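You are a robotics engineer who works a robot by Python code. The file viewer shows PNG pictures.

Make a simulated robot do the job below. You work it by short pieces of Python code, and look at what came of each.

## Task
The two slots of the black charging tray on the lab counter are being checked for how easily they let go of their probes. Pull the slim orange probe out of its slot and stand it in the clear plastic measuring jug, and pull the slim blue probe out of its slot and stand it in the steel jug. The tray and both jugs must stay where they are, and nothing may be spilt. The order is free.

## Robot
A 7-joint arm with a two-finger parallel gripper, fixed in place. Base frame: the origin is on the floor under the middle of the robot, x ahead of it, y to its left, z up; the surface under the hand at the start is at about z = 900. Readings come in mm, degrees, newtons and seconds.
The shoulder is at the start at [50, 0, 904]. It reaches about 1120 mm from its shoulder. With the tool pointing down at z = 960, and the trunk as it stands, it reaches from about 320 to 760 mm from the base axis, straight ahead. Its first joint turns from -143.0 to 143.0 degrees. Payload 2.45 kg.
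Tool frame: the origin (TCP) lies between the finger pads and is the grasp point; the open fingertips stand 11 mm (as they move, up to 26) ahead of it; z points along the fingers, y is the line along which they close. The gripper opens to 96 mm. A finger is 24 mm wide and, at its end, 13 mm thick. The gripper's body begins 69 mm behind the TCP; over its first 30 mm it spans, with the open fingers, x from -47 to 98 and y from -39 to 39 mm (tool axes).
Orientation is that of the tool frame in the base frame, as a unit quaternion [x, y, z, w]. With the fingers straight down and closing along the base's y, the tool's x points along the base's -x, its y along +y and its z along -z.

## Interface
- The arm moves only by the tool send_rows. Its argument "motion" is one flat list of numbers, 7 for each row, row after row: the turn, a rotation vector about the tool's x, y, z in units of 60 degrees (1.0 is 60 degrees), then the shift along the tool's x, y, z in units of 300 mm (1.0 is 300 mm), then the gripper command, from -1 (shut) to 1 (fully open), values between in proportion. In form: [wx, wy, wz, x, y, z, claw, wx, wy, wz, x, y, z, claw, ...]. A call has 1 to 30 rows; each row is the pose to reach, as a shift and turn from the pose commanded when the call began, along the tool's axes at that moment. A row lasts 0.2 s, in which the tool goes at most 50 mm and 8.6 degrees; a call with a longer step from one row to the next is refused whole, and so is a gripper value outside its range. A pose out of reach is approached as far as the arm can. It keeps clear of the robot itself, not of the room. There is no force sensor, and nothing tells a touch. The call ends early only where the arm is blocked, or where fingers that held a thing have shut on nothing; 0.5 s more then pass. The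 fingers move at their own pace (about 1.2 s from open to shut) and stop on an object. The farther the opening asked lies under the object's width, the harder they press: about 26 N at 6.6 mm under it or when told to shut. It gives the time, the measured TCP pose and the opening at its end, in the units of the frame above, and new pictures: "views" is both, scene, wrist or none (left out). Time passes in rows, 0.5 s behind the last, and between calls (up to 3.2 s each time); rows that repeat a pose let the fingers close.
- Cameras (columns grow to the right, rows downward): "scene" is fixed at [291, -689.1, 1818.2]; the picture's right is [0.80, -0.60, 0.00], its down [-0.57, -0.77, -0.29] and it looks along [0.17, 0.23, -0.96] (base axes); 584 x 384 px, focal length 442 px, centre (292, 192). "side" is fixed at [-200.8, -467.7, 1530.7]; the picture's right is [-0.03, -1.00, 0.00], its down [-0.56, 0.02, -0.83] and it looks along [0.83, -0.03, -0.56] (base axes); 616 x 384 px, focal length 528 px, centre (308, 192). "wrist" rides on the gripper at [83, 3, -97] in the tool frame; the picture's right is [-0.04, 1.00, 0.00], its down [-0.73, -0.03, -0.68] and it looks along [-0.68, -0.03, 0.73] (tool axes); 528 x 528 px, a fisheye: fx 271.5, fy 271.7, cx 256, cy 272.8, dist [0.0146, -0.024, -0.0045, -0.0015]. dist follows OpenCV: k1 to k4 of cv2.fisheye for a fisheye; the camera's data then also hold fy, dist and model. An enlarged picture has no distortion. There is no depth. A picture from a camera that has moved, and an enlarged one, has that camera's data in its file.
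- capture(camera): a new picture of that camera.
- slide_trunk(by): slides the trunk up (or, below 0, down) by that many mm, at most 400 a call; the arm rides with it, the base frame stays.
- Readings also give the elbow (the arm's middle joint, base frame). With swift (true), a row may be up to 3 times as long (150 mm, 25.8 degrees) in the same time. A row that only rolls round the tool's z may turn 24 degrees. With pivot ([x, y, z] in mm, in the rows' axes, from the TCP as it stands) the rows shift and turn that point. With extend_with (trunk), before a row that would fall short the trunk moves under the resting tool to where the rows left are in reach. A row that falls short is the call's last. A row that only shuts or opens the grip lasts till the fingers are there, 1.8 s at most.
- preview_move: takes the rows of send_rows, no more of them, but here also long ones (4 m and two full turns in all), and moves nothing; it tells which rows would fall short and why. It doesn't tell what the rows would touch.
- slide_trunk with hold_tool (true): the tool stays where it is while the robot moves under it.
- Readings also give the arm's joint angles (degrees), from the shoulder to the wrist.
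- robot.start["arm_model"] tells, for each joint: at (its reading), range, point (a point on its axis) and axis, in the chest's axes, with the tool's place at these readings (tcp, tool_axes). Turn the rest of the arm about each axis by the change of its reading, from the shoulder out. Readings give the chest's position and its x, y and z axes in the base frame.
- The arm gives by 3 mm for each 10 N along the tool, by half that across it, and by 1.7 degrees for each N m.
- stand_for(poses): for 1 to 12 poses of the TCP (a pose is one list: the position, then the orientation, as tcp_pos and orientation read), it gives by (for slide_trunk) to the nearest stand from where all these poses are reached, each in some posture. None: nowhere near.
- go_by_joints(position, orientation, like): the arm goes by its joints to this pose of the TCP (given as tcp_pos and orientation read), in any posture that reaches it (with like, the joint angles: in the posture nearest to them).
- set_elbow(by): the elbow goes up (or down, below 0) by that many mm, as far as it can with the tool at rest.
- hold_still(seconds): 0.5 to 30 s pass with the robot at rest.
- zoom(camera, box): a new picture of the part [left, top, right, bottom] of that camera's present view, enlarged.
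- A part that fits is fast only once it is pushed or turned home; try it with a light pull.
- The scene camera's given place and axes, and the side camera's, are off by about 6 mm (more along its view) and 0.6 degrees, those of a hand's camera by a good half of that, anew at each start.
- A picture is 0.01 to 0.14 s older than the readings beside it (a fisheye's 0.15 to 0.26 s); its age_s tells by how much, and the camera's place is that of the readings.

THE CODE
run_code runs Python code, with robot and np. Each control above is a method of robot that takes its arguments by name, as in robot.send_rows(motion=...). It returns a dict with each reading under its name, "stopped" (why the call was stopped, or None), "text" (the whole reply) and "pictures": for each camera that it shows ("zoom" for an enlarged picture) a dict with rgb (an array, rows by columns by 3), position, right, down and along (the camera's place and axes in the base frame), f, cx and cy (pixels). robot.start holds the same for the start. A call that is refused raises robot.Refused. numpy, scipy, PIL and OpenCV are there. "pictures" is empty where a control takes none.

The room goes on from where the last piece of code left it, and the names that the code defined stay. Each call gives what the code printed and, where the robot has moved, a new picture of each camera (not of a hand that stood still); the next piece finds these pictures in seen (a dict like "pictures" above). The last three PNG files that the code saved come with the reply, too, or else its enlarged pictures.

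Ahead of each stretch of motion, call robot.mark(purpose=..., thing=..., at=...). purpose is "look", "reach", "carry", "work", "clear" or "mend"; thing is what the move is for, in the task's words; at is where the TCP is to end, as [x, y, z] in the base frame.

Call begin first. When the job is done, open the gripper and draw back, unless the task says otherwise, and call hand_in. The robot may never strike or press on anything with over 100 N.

Request:
begin()

```text
The code runs in /workdir/runs/start0.
clock: 0.0
tcp_pos: [446.2, -212.2, 1173.4]
orientation: [0.0, 1.0, 0.0, 0.001]
grip_width: 96.2
joint angles: [38.2, 4.4, -6.4, 17.5, 12.6, 32.1, -33.8]
elbow: [257.6, -82.4, 1459.8]
trunk travel left (down, up): [-564.0, 76.0]
chest position: [-0.5, 0.8, 988.5]
chest axes: [[1.0, -0.0002, 0.0], [0.0002, 1.0, 0.0], [0.0, 0.0, 1.0]]
at 0 s; pictures: scene, wrist, side
```

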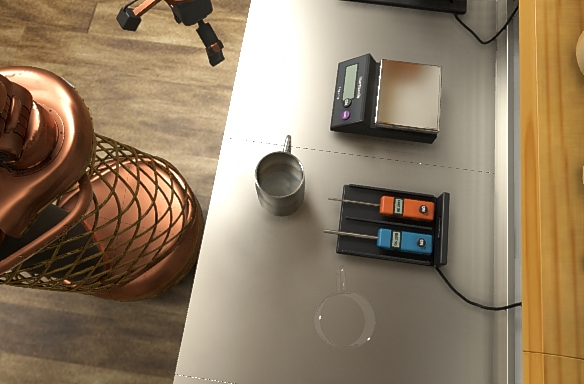

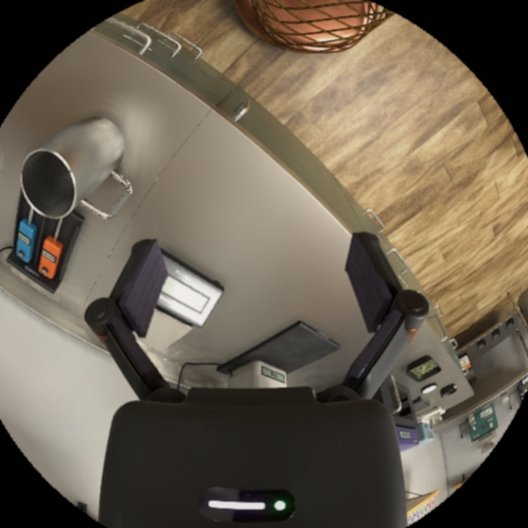

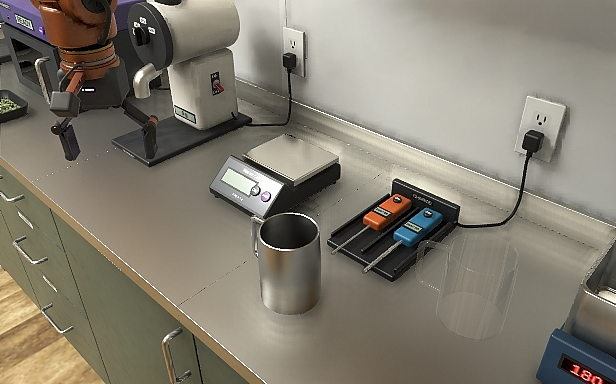

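```python
print(robot.start.keys())
print(robot.start['arm_model'])
for k,p in robot.start['pictures'].items():
    print(k,{a:b for a,b in p.items() if a!='rgb'})
z1=robot.zoom(camera='scene',box=[315,170,465,280])
z2=robot.zoom(camera='side',box=[320,170,470,290])
for z in (z1,z2):
    p=z['pictures']['zoom'];print(p['rgb'].shape,{a:b for a,b in p.items() if a!='rgb'})
```

```text
dict_keys(['stopped', 'text', 'clock', 'tcp_pos', 'orientation', 'grip_width', 'joint angles', 'elbow', 'trunk travel left (down, up)', 'chest position', 'chest axes', 'pictures', 'arm_model'])
{'at': [38.19, 4.4, -6.43, 17.52, 12.57, 32.08, -33.78], 'range': [[-141.0, 141.0], [-24.0, 37.0], [-36.0, 36.0], [-17.0, 37.0], [-164.0, 164.0], [-39.0, 39.0], [-172.0, 172.0]], 'point': [[50.0, 0.0, -84.9], [62.6, -9.9, 138.4], [92.3, -23.4, 273.7], [255.0, -84.6, 470.8], [312.6, -123.1, 478.4], [446.5, -212.9, 395.7], [446.5, -212.9, 335.7]], 'axis': [[0.0, 0.0, -1.0], [1.8549, 2.3579, 0.0001], [1.5304, -1.2039, -0.4564], [2.2513, 3.1906, -0.8673], [0.8259, -0.5532, 0.1089], [1.6695, 2.4925, -0.0013], [-0.0001, -0.0004, -1.0]], 'slides': [False, False, False, False, False, False, False], 'tcp': [446.5, -213.0, 184.1], 'tool_axes': [[-1.0, 0.0006, 0.0001], [0.0006, 1.0, -0.0004], [-0.0001, -0.0004, -1.0]]}
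scene {'position': array([ 291. , -689.1, 1818.2]), 'right': array([ 0.8009, -0.5987,  0.    ]), 'down': array([-0.5726, -0.766 , -0.2922]), 'along': array([ 0.175 ,  0.2341, -0.9563]), 'f': 441.5, 'cx': 292.0, 'cy': 192.0, 'age_s': 0.032}
wrist {'position': array([ 363.1, -212. , 1269.7]), 'right': array([ 4.180e-02,  9.992e-01, -4.000e-04]), 'down': array([ 0.7337, -0.0304,  0.6787]), 'along': array([ 0.6781, -0.0286, -0.7344]), 'f': 271.5, 'cx': 256.0, 'cy': 272.8, 'fy': 271.7, 'dist': array([ 0.0146, -0.024 , -0.0045, -0.0015]), 'model': 'fisheye', 'age_s': 0.206}
side {'position': array([-200.8, -467.7, 1530.7]), 'right': array([-0.0325, -0.9995,  0.    ]), 'down': array([-0.5579,  0.0181, -0.8297]), 'along': array([ 0.8292, -0.027 , -0.5582]), 'f': 527.5, 'cx': 308.0, 'cy': 192.0, 'age_s': 0.037}
(384, 584, 3) {'position': array([ 291. , -689.1, 1818.2]), 'right': array([ 0.8009, -0.5987,  0.    ]), 'down': array([-0.5726, -0.766 , -0.2922]), 'along': array([ 0.175 ,  0.2341, -0.9563]), 'f': 1541.2, 'cx': -50.1, 'cy': 76.8, 'age_s': 0.032}
(384, 616, 3) {'position': array([-200.8, -467.7, 1530.7]), 'right': array([-0.0325, -0.9995,  0.    ]), 'down': array([-0.5579,  0.0181, -0.8297]), 'along': array([ 0.8292, -0.027 , -0.5582]), 'f': 1688.1, 'cx': 29.6, 'cy': 70.4, 'age_s': 0.037}
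at 0 s; pictures: 002_zoom.png, 003_zoom.png
```

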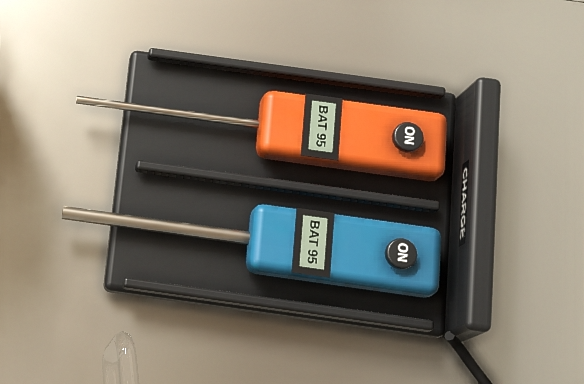

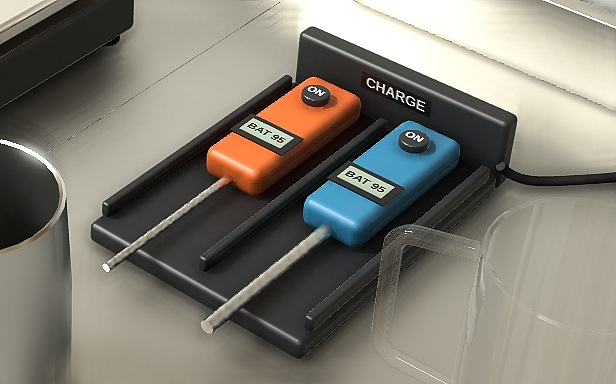

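```python
from PIL import Image
Z={}
def zoom(name,cam,box):
    z=robot.zoom(camera=cam,box=box)['pictures']['zoom']; Z[name]=z
    im=Image.fromarray(z['rgb']); im=im.resize((im.width*2,im.height*2),Image.LANCZOS); im.save(name+'.png')
    print(name,z['rgb'].shape,z['f'],z['cx'],z['cy'])
    return z
Z['s1']=z1['pictures']['zoom'];Z['d1']=z2['pictures']['zoom']
zoom('s2','scene',[365,190,462,260])
zoom('d2','side',[358,180,462,252])
zoom('w1','wrist',[0,190,100,290])
```

```text
s2 (384, 584, 3) 2422.0 -374.5 11.0
d2 (384, 616, 3) 2813.4 -236.0 64.0
w1 (528, 528, 3) 614.5 925.2 384.2
at 0 s; pictures: s2.png, d2.png, w1.png
```

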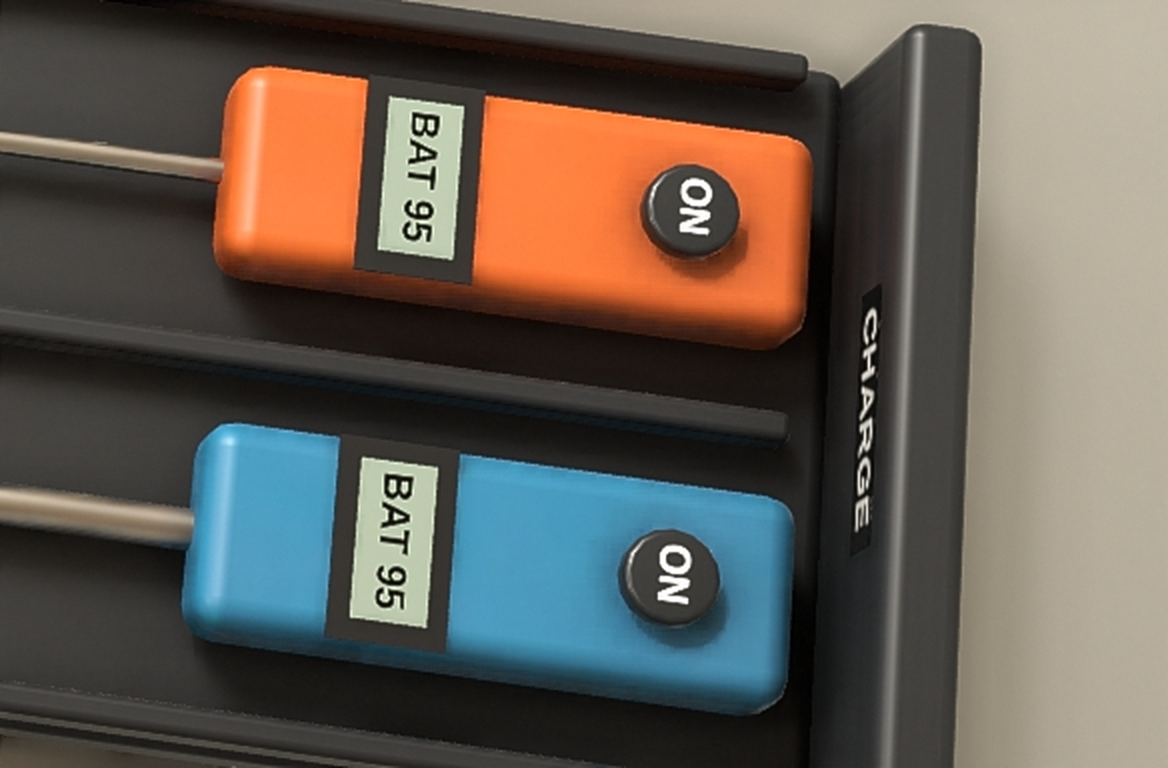

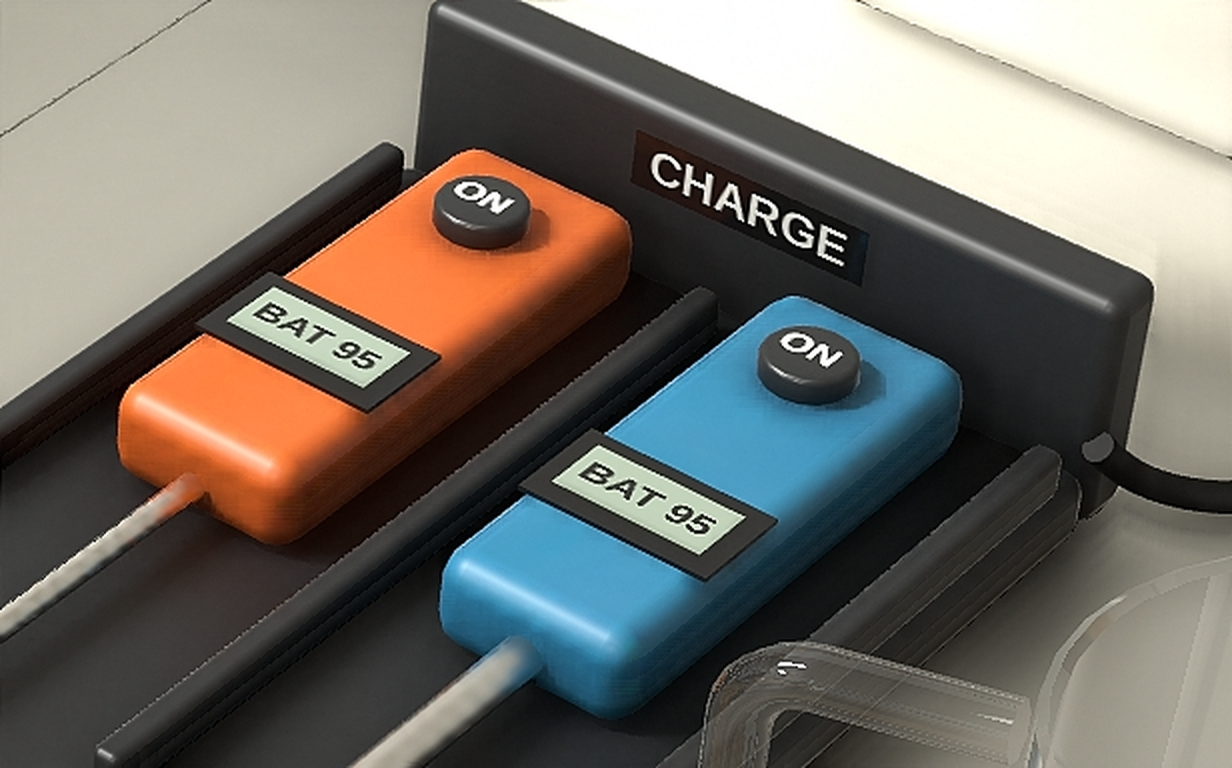

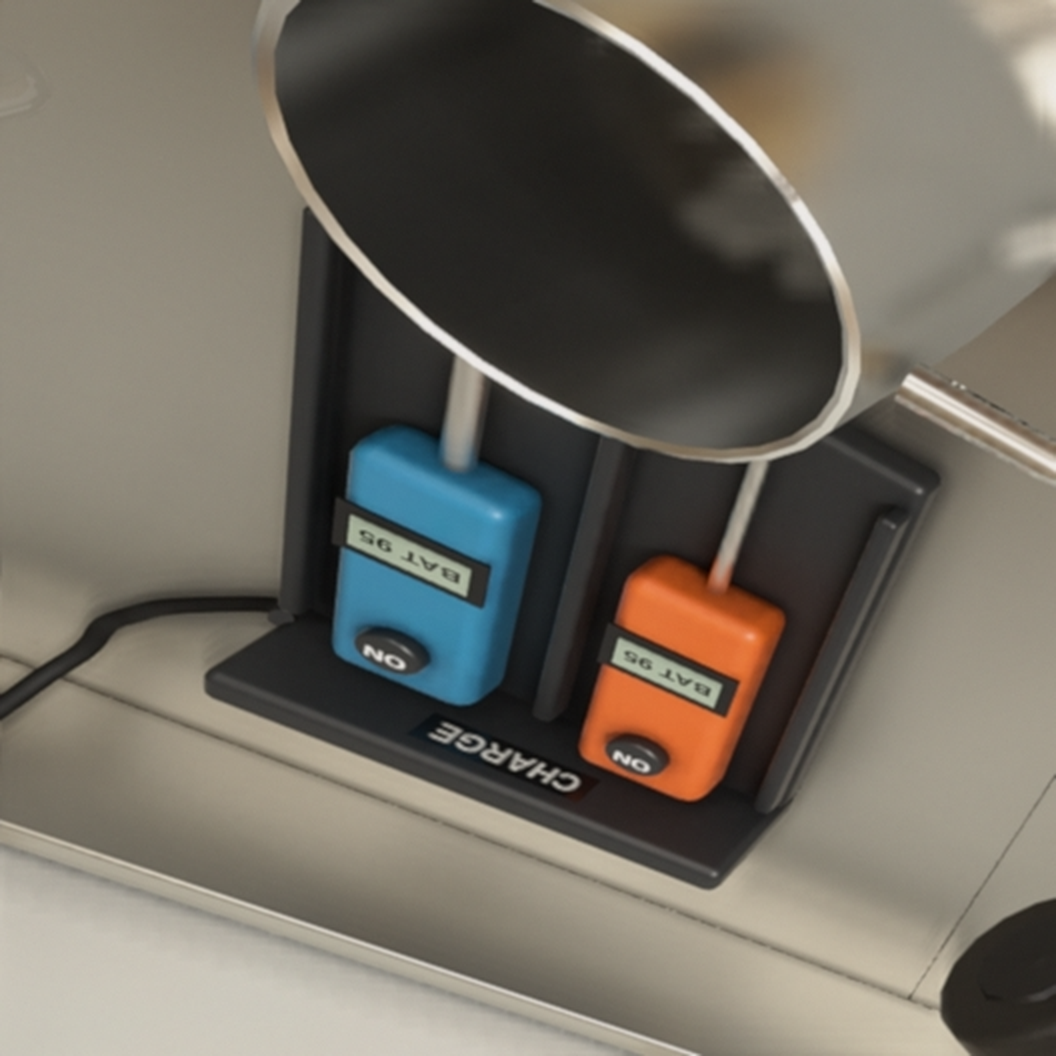

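```python
zoom('s3','scene',[225,130,335,222])
zoom('s4','scene',[290,260,400,356])
zoom('d3','side',[405,220,535,345])
```

```text
s3 (384, 584, 3) 1842.8 342.1 258.8
s4 (384, 584, 3) 1766.0 80.0 -272.0
d3 (384, 616, 3) 1620.5 -189.7 -86.0
at 0 s; pictures: s3.png, s4.png, d3.png
```

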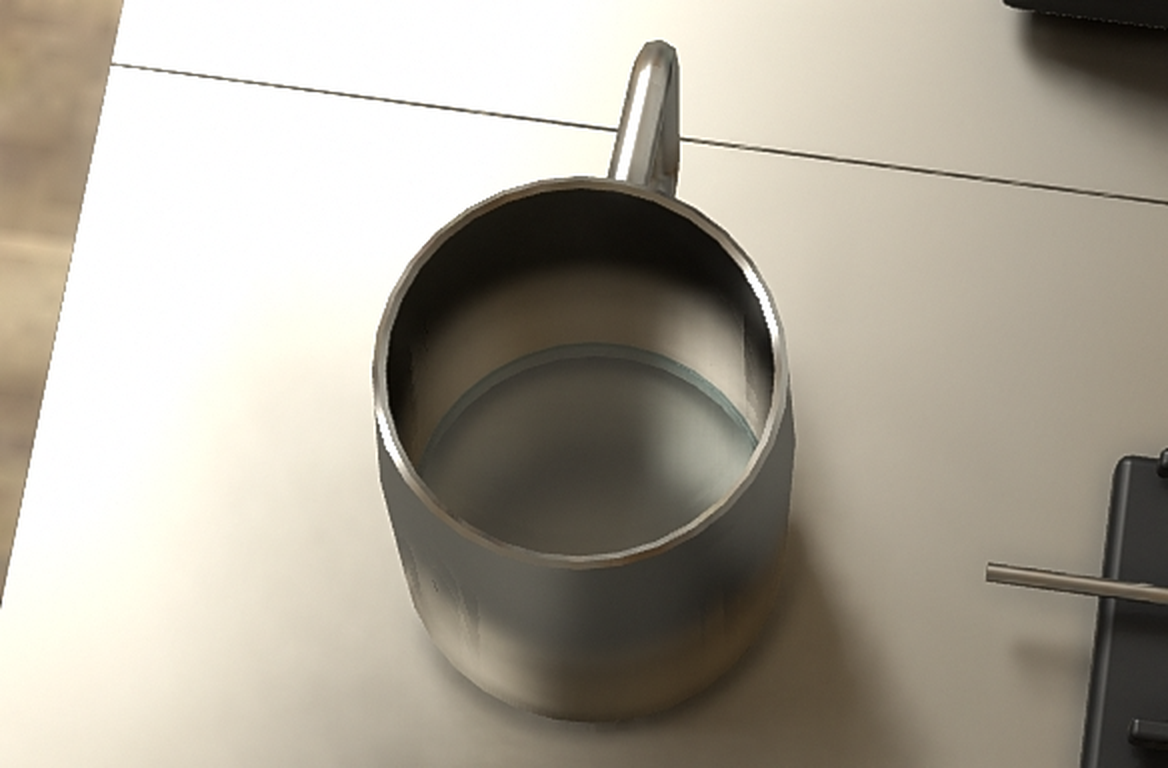

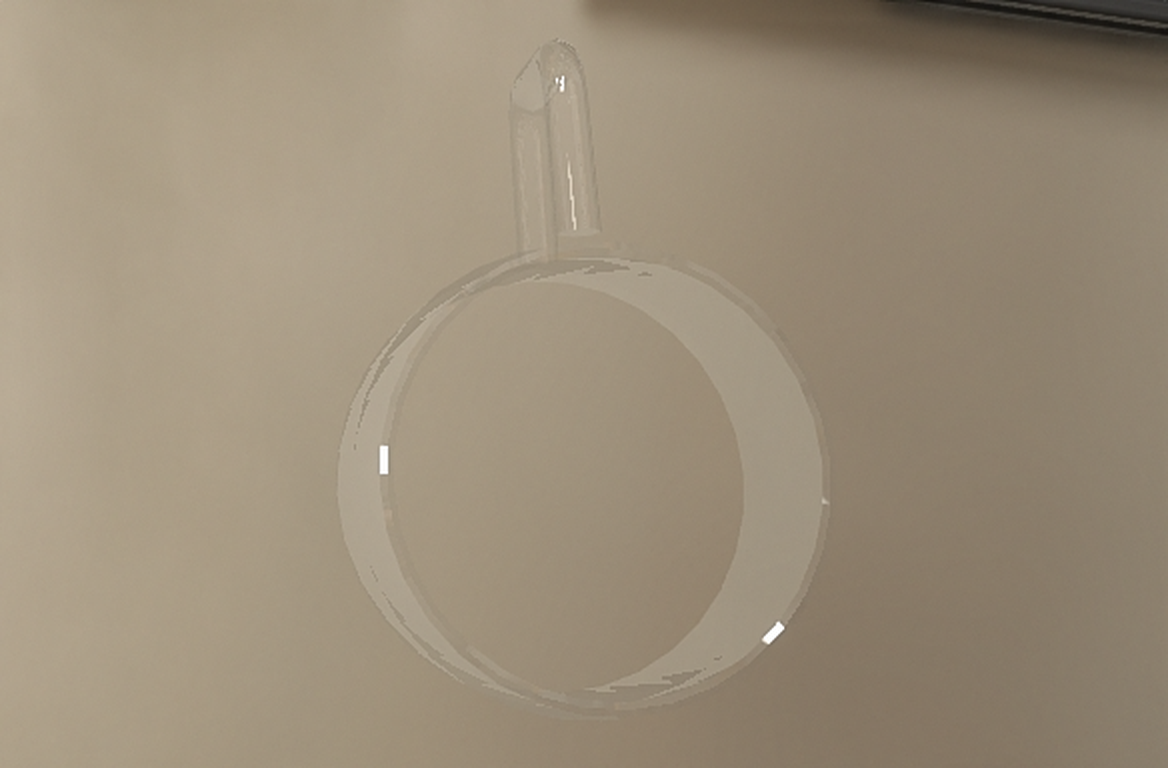

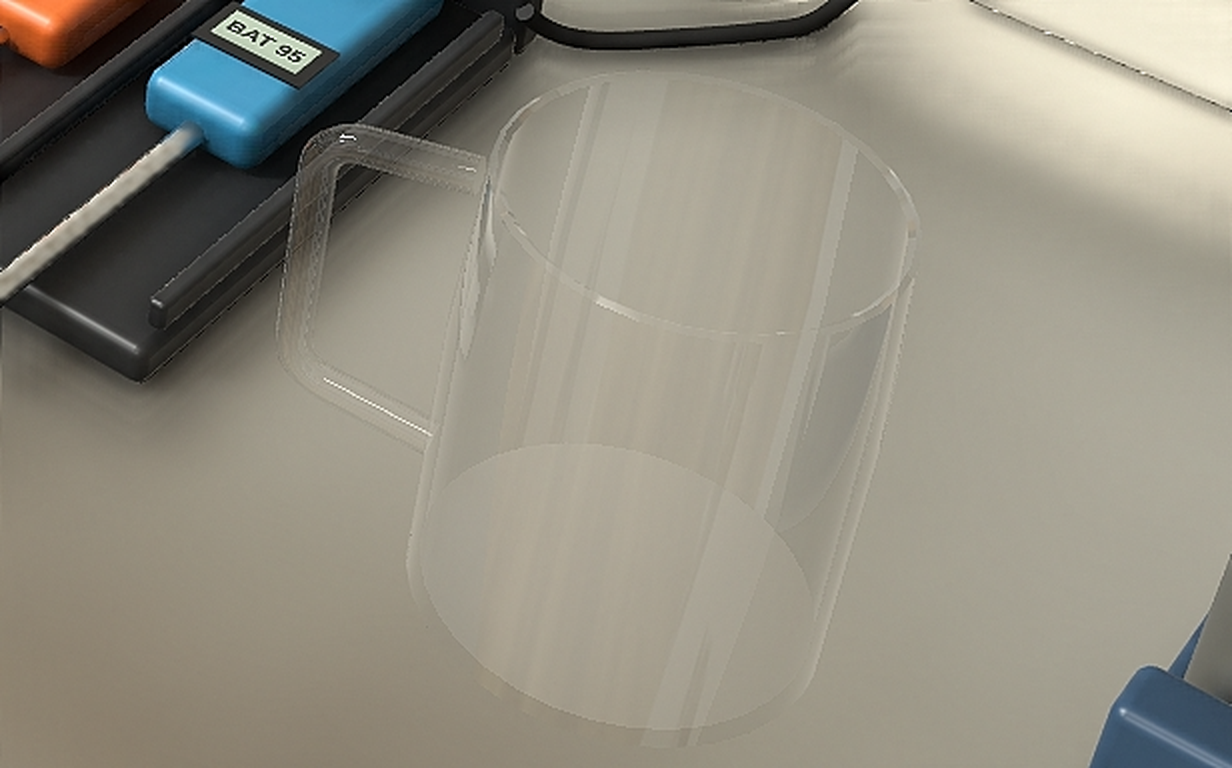

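```python
zoom('d4','side',[230,200,350,322])
zoom('w2','wrist',[0,100,150,250])
zoom('d5','side',[320,215,424,288])
```

```text
d4 (384, 616, 3) 1660.4 364.7 -25.2
w2 (528, 528, 3) 256.9 550.6 550.6
d5 (384, 616, 3) 2774.9 -28.7 -121.0
at 0 s; pictures: d4.png, w2.png, d5.png
```

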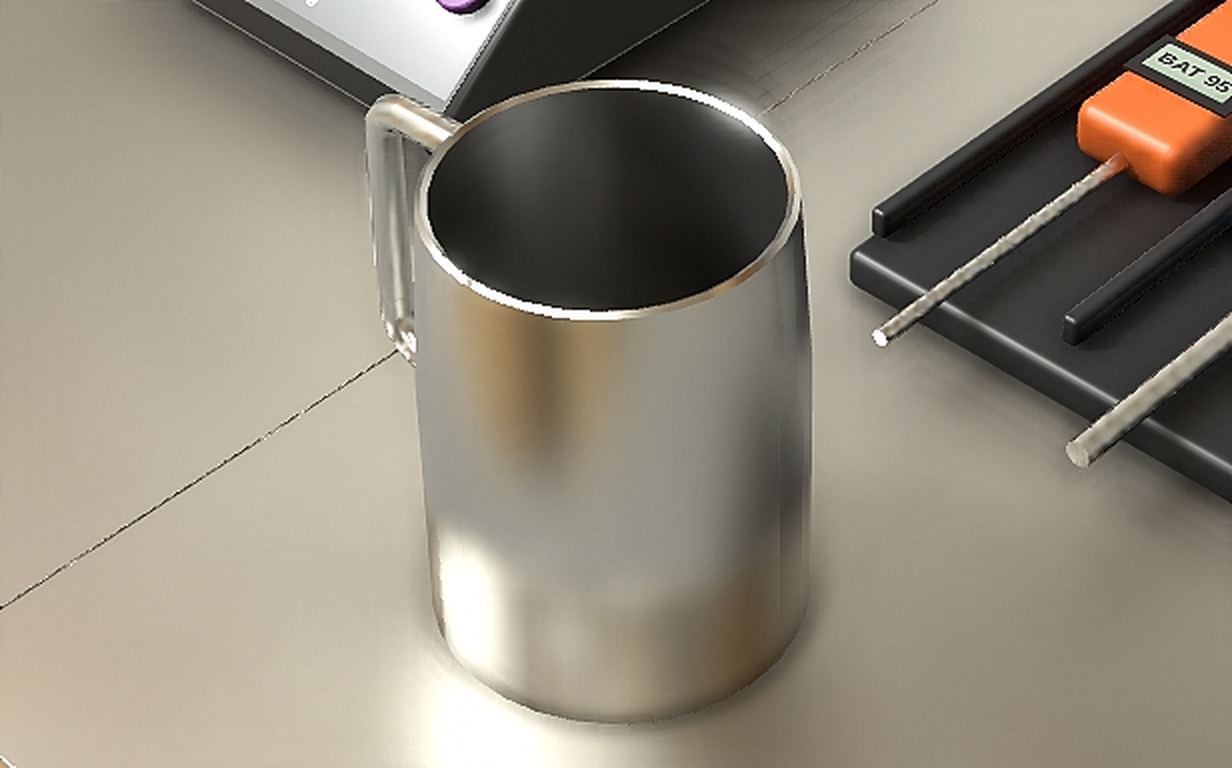

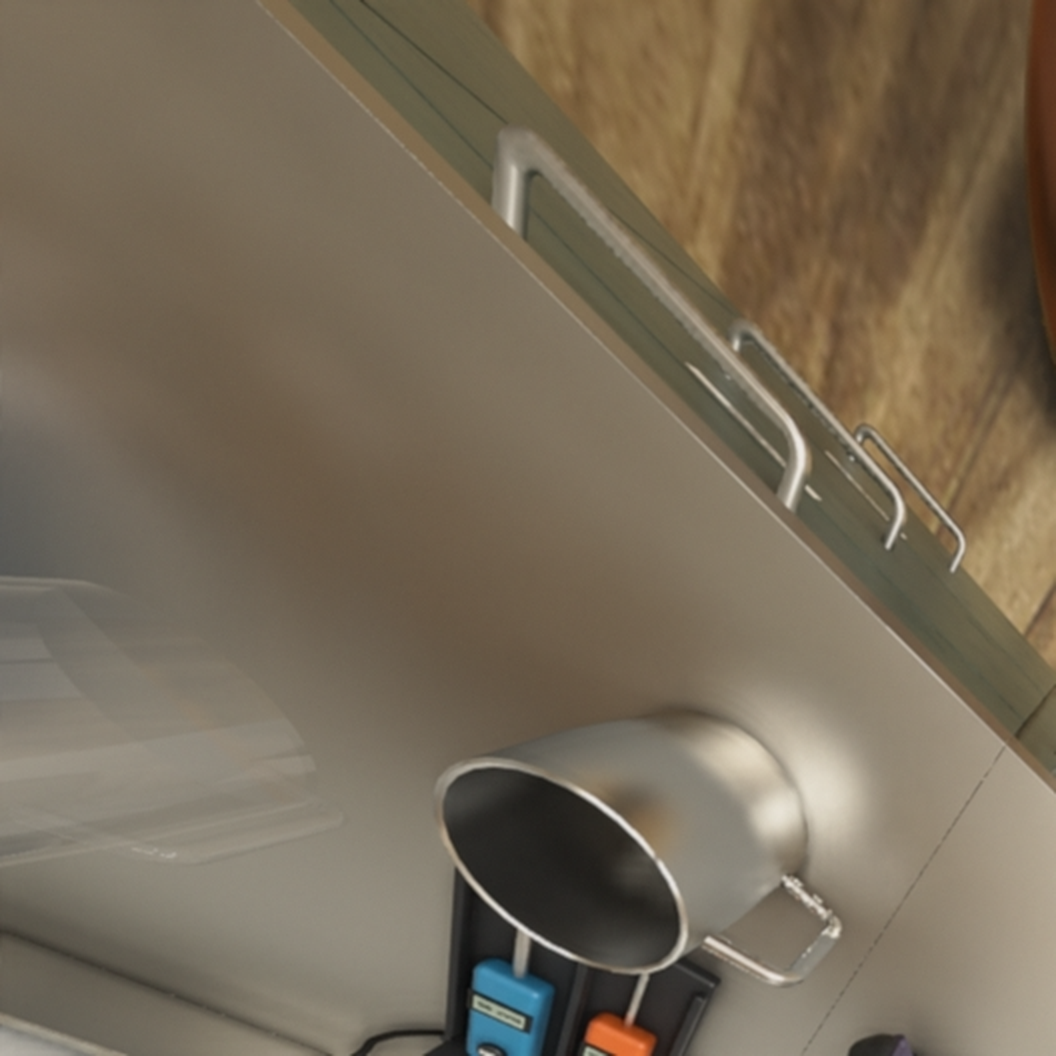

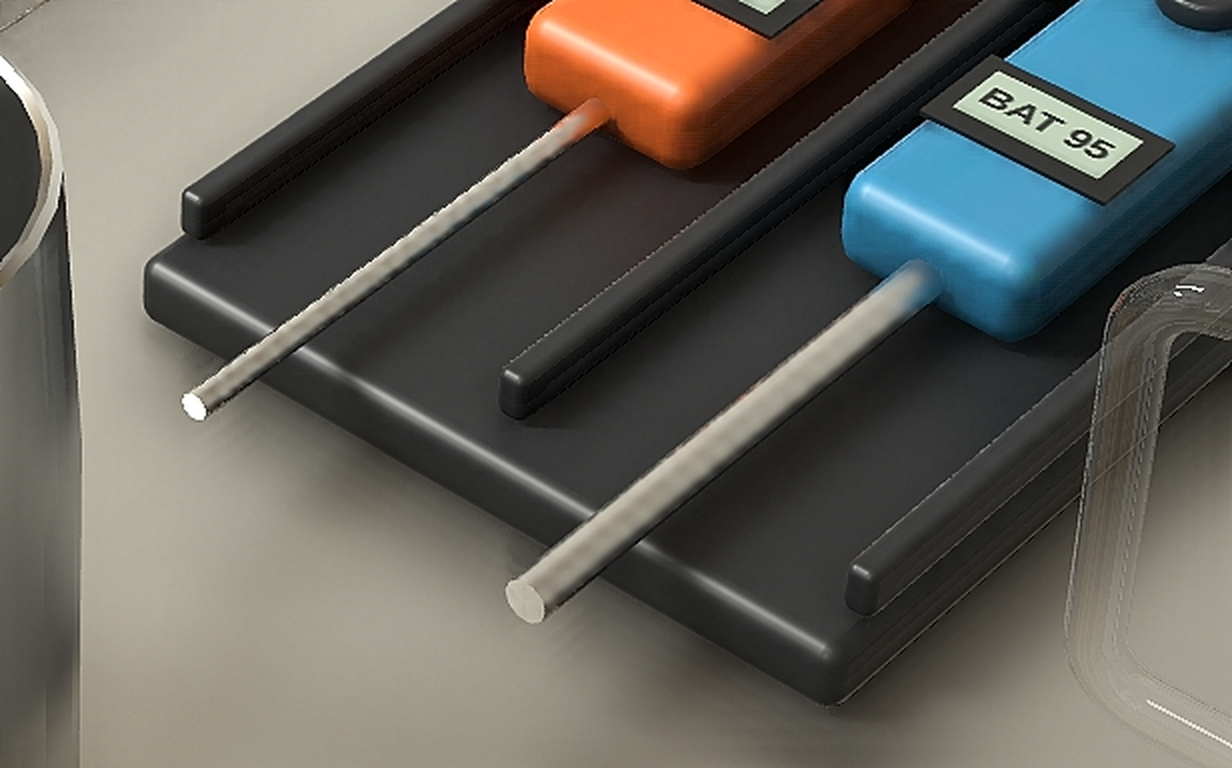

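```python
from scipy.spatial.transform import Rotation as R
from scipy.optimize import least_squares
def ray(p,u,v,s=2):
    u=(u+0.5)/s-0.5 if False else u/s; v=v/s
    d=p['right']*(u-p['cx'])/p['f']+p['down']*(v-p['cy'])/p['f']+p['along']
    return np.array(p['position'],float),d/np.linalg.norm(d)
def tri(obs):
    A=np.zeros((3,3));b=np.zeros(3);rs=[]
    for n,u,v in obs:
        o,d=ray(Z[n],u,v);M=np.eye(3)-np.outer(d,d);A+=M;b+=M@o;rs.append((o,M))
    x=np.linalg.solve(A,b)
    return x,[round(float(np.linalg.norm(M@(x-o))),1) for o,M in rs]
def onz(n,u,v,z):
    o,d=ray(Z[n],u,v);return o+d*(z-o[2])/d[2]
P={
'oTL':[('s2',369,75),('d2',195,327),('w1',738,680)],
'oTR':[('s2',486,91),('d2',274,271),('w1',726,716)],
'oBR':[('s2',472,285),('d2',441,357),('w1',598,662)],
'oBL':[('s2',354,268),('d2',366,412),('w1',610,624)],
'bTL':[('s2',341,436),('d2',519,487),('w1',490,565)],
'bTR':[('s2',461,451),('d2',594,429),('w1',481,607)],
'bBR':[('s2',446,652),('d2',778,521),('w1',333,542)],
'bBL':[('s2',325,636),('d2',705,580),('w1',337,497)],
'oON':[('s2',693,207),('d2',483,198),('w1',634,760)],
'bON':[('s2',672,574),('d2',810,350),('w1',388,657)],
'otip':[('s3',988,573),('d5',194,406)],
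'btip':[('s1',126,426),('d5',525,601)],
'rail0':[('s1',302,104),('d5',194,192),('w1',893,516)],
'rail1':[('s1',280,330),('d5',514,371)],
'rail2':[('s1',252,564),('d5',861,568)],
}
np.set_printoptions(precision=1,suppress=True)
for k,o in P.items():
    print(k,*tri(o),' | ',*tri(o[:2]))
```

```text
oTL [ 615.4 -611.3  935.2] [2.8, 3.2, 1.2]  |  [ 614.5 -611.5  937.3] [2.9, 2.9]
oTR [ 631.4 -627.2  935.2] [3.0, 3.9, 1.6]  |  [ 629.5 -627.5  938.7] [3.2, 3.2]
oBR [ 604.7 -653.9  935.4] [2.6, 3.2, 0.9]  |  [ 603.  -654.   937.9] [2.7, 2.7]
oBL [ 589.2 -638.1  935.2] [2.5, 3.1, 0.8]  |  [ 587.6 -638.2  937.6] [2.7, 2.7]
bTL [ 566.1 -661.   935. ] [2.5, 3.3, 1.4]  |  [ 564.7 -661.2  938. ] [2.6, 2.6]
bTR [ 581.8 -676.8  935.3] [2.8, 3.5, 1.5]  |  [ 580.4 -676.8  938.4] [2.9, 2.9]
bBR [ 555.2 -703.5  935.2] [2.7, 3.4, 1.2]  |  [ 553.7 -703.5  938.1] [2.9, 2.9]
bBL [ 539.5 -687.8  935.3] [2.5, 3.3, 1.1]  |  [ 538.  -687.8  938.1] [2.7, 2.7]
oON [ 645.8 -667.7  940.6] [2.8, 3.7, 1.4]  |  [ 643.6 -667.8  944.1] [2.9, 2.9]
bON [ 596.5 -717.4  940.5] [2.7, 3.7, 1.5]  |  [ 594.2 -717.2  944.4] [2.9, 2.9]
otip [ 506.3 -530.4  924.5] [2.5, 2.5]  |  [ 506.3 -530.4  924.5] [2.5, 2.5]
btip [ 456.8 -579.9  924.7] [2.4, 2.4]  |  [ 456.8 -579.9  924.7] [2.4, 2.4]
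rail0 [ 562.  -533.1  922.7] [2.4, 3.9, 2.6]  |  [ 560.5 -534.   927. ] [2.6, 2.6]
rail1 [ 511.1 -584.6  926.4] [2.3, 2.3]  |  [ 511.1 -584.6  926.4] [2.3, 2.3]
rail2 [ 460.5 -634.3  926.7] [2.4, 2.4]  |  [ 460.5 -634.3  926.7] [2.4, 2.4]
at 0 s; pictures: none, as the robot has not moved
```

```python
a=np.array([0.7107,-0.7035,0]);b=np.array([0.7035,0.7107,0]);up=np.array([0,0,1.])
def AB(p): return np.array([p@a,p@b,p[2]])
def W(A,B,z): return a*A+b*B+up*z
cam={'s':'scene','d':'side','w':'wrist'}
corr={k:np.zeros(6) for k in 'sdw'}
def camof(n,c=None):
    p=Z[n]; c=corr[n[0]] if c is None else c
    M=np.stack([p['right'],p['down'],p['along']],1)
    return np.array(p['position'])+M@c[:3], M@R.from_rotvec(np.radians(c[3:])).as_matrix()
def proj(n,X,c=None):
    o,M=camof(n,c);q=(np.asarray(X)-o)@M;p=Z[n]
    return 2*np.stack([p['f']*q[...,0]/q[...,2]+p['cx'],p['f']*q[...,1]/q[...,2]+p['cy']],-1)
def ray2(n,u,v):
    o,M=camof(n);p=Z[n];d=M@np.array([(u/2-p['cx'])/p['f'],(v/2-p['cy'])/p['f'],1]);return o,d/np.linalg.norm(d)
def onz(n,u,v,z):
    o,d=ray2(n,u,v);return o+d*(z-o[2])/d[2]
def BA(P):
    keys=list(P);X0=np.concatenate([tri(P[k])[0] for k in keys])
    def res(x):
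        cs={k:x[6*i:6*i+6] for i,k in enumerate('sdw')};r=[]
        for k,sg in zip('sdw',(1,1,.55)):
            r+=list(cs[k]/(np.array([3.5,3.5,6,.35,.35,.35])*sg))
        for i,k in enumerate(keys):
            X=x[18+3*i:21+3*i]
            for n,u,v in P[k]: r+=list((proj(n,X,cs[n[0]])-[u,v])/2.5)
        return np.array(r)
    s=least_squares(res,np.concatenate([np.zeros(18),X0]))
    for i,k in enumerate('sdw'): corr[k]=s.x[6*i:6*i+6]
    print('cost',s.cost,{k:np.round(v,2).tolist() for k,v in corr.items()})
    return {k:s.x[18+3*i:21+3*i] for i,k in enumerate(keys)}
X=BA(P)
for k,v in X.items(): print(k,v,AB(v))
def circ(obs,x0):
    def res(x): return [np.linalg.norm(onz(n,u,v,x[2])[:2]-x[:2])-x[3] for n,u,v in obs]
    s=least_squares(res,x0);return s.x,np.abs(s.fun).max()
st=[('s3',*q) for q in [(381,375),(585,183),(781,365),(580,562),(430,500),(750,275),(440,235),(720,512)]]+[('d4',*q) for q in [(422,205),(620,83),(796,195),(590,316),(460,277),(745,113),(735,283),(480,113)]]+[('w2',*q) for q in [(439,805),(490,762),(590,797),(685,920),(630,971),(520,927)]]
cs_,e=circ(st,[450,-450,1050,45]);print('steel rim',cs_,e,AB(cs_[:3]))
cl=[('s4',*q) for q in [(384,460),(826,500),(773,633),(605,708),(470,652),(780,335),(680,262)]]+[('d3',*q) for q in [(490,170),(605,303),(760,336),(914,235),(650,72),(850,142),(530,103),(860,316)]]
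cc_,e=circ(cl,[370,-710,1040,50]);print('clear rim',cc_,e,AB(cc_[:3]))
cb=[('s4',*q) for q in [(744,490),(540,281),(690,350),(690,632),(590,688)]]+[('d3',*q) for q in [(580,444),(440,495),(720,485),(812,610),(660,729),(520,690),(424,560)]]
cb_,e=circ(cb,[370,-710,905,50]);print('clear floor',cb_,e,AB(cb_[:3]))
print('edge',AB(onz('s3',111,65,900)),AB(onz('s3',2,600,900)))
print('steel base',[AB(onz('s3',*q,900)) for q in [(600,722),(480,688),(720,680)]],[AB(onz('d4',*q,900)) for q in [(620,722),(480,675),(770,672)]])
```

```text
cost 7.615870624885714 {'s': [0.03, -0.02, 0.65, -0.11, -0.05, -0.01], 'd': [-0.28, 1.26, -0.47, -0.03, -0.27, -0.17], 'w': [-0.1, 0.41, -0.3, -0.0, -0.05, 0.06]}
oTL [ 613.9 -609.5  935.3] [865.1  -1.3 935.3]
oTR [ 629.8 -625.4  935.7] [887.6  -1.4 935.7]
oBR [ 603.1 -652.1  935.6] [887.3 -39.2 935.6]
oBL [ 587.6 -636.4  935.3] [865.3 -38.9 935.3]
bTL [ 564.7 -659.3  935.4] [865.2 -71.3 935.4]
bTR [ 580.4 -675.   935.8] [887.4 -71.4 935.8]
bBR [ 553.8 -701.7  935.7] [ 887.3 -109.1  935.7]
bBL [ 538.1 -686.1  935.6] [ 865.1 -109.1  935.6]
oON [ 644.  -665.8  941.2] [926.1 -20.1 941.2]
bON [ 594.9 -715.4  941.2] [926.1 -89.9 941.2]
otip [ 506.1 -528.5  921.5] [731.4 -19.6 921.5]
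btip [ 456.4 -578.3  922. ] [731.2 -89.9 922. ]
rail0 [ 560.6 -531.8  923.2] [772.6  16.5 923.2]
rail1 [ 510.9 -582.7  923.7] [773.  -54.7 923.7]
rail2 [ 460.3 -632.7  924.3] [ 772.2 -125.9  924.3]
steel rim [ 435.9 -455.6 1030.1   45.6] 2.353177501032455 [ 630.3  -17.1 1030.1]
clear rim [ 373.9 -736.2 1032.4   47.5] 0.6101359893052134 [ 783.7 -260.2 1032.4]
clear floor [ 373.8 -738.1  904.8   48.7] 0.8755747155411555 [ 784.9 -261.6  904.8]
edge [481.3  96.1 900. ] [480.8 -55.5 900. ]
steel base [array([638.6, -66.2, 900. ]), array([606.8, -61.6, 900. ]), array([667.5, -51. , 900. ])] [array([594., -53., 900.]), array([580.8, -15.5, 900. ]), array([632.5, -69.1, 900. ])]
at 0 s; pictures: none, as the robot has not moved
```

```python
def Rt(tilt,yaw=0):
    # tilt>0: fingers point outward along heading (a turned by yaw); camera on the near side
    h=R.from_rotvec(up*np.radians(yaw)).apply(a);t=np.radians(tilt)
    z=h*np.sin(t)-up*np.cos(t);y=np.cross(up,h);x=np.cross(y,z)
    return R.from_matrix(np.stack([x,y,z],1))
for B in (-21,-91):
  for A in (800,830,860,890):
    out=[]
    for t in (0,10,20,30,40,50,60):
        r=robot.stand_for(poses=[list(W(A,B,948))+list(Rt(t).as_quat())])
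        out.append((t,r.get('by')))
    print(B,A,out)
print(r)
```

```text
-21 800 [(0, None), (10, 0.0), (20, 0.0), (30, 0.0), (40, 0.0), (50, 0.0), (60, 0.0)]
-21 830 [(0, None), (10, None), (20, 0.0), (30, 0.0), (40, 0.0), (50, 0.0), (60, 0.0)]
-21 860 [(0, None), (10, None), (20, None), (30, 0.0), (40, 0.0), (50, 0.0), (60, 0.0)]
-21 890 [(0, None), (10, None), (20, None), (30, 0.0), (40, 0.0), (50, 0.0), (60, 0.0)]
-91 800 [(0, None), (10, 0.0), (20, 0.0), (30, 0.0), (40, 0.0), (50, 0.0), (60, 0.0)]
-91 830 [(0, None), (10, None), (20, 0.0), (30, 0.0), (40, 0.0), (50, 0.0), (60, 0.0)]
-91 860 [(0, None), (10, None), (20, None), (30, 0.0), (40, 0.0), (50, 0.0), (60, 0.0)]
-91 890 [(0, None), (10, None), (20, None), (30, 0.0), (40, 0.0), (50, 0.0), (60, 0.0)]
{'stopped': None, 'text': 'by: 0.0', 'by': 0.0, 'pictures': {}}
at 0 s; pictures: scene, wrist, side
```

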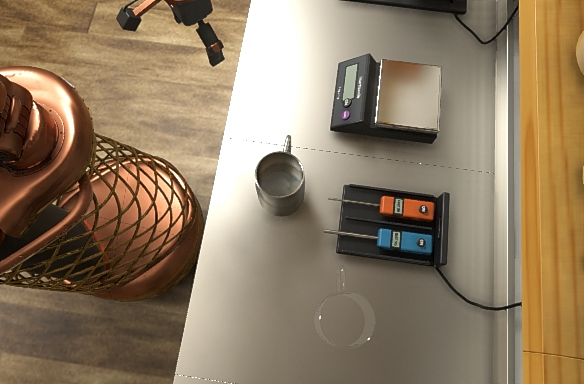

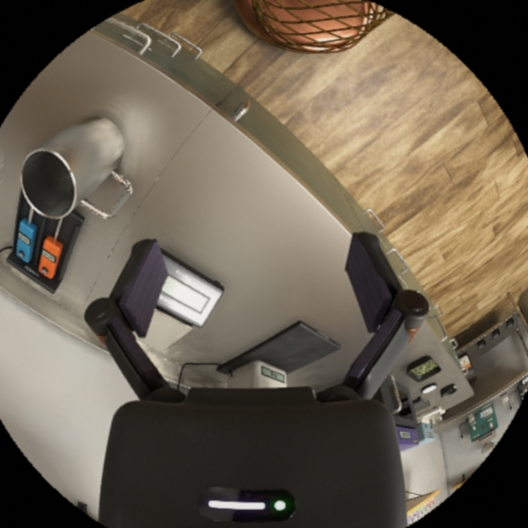

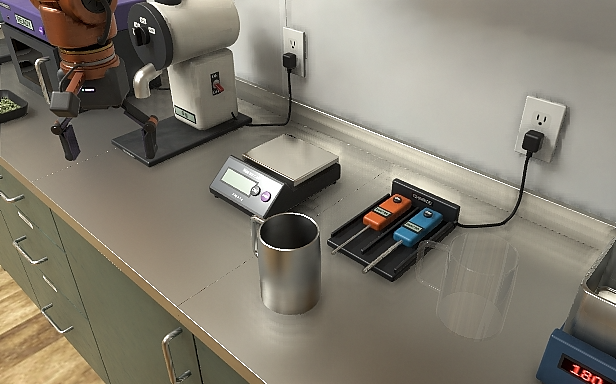

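```python
zoom('d6','side',[20,20,200,175])
zoom('s5','scene',[105,0,245,85])
zoom('w3','wrist',[70,200,450,430])
for B in (-20,-90):
  for A in (860,870,880,890,900,915):
    lo,hi=10,45
    for i in range(6):
        t=(lo+hi)/2
        r=robot.stand_for(poses=[list(W(A,B,950))+list(Rt(t).as_quat())])
        if r.get('by') is None: lo=t
        else: hi=t;by=r['by']
    print(B,A,round(hi,1),by)
```

```text
d6 (384, 616, 3) 1306.9 763.0 426.1
s5 (384, 584, 3) 1841.7 780.1 800.9
w3 (528, 528, 3) 263.2 254.9 197.6
-20 860 21.5 0.0
-20 870 23.7 0.0
-20 880 25.9 0.0
-20 890 28.0 0.0
-20 900 30.8 0.0
-20 915 34.1 0.0
-90 860 23.1 0.0
-90 870 25.3 0.0
-90 880 28.0 0.0
-90 890 30.2 0.0
-90 900 32.4 0.0
-90 915 36.2 0.0
at 0 s; pictures: scene, wrist, side, d6.png, s5.png, w3.png
```

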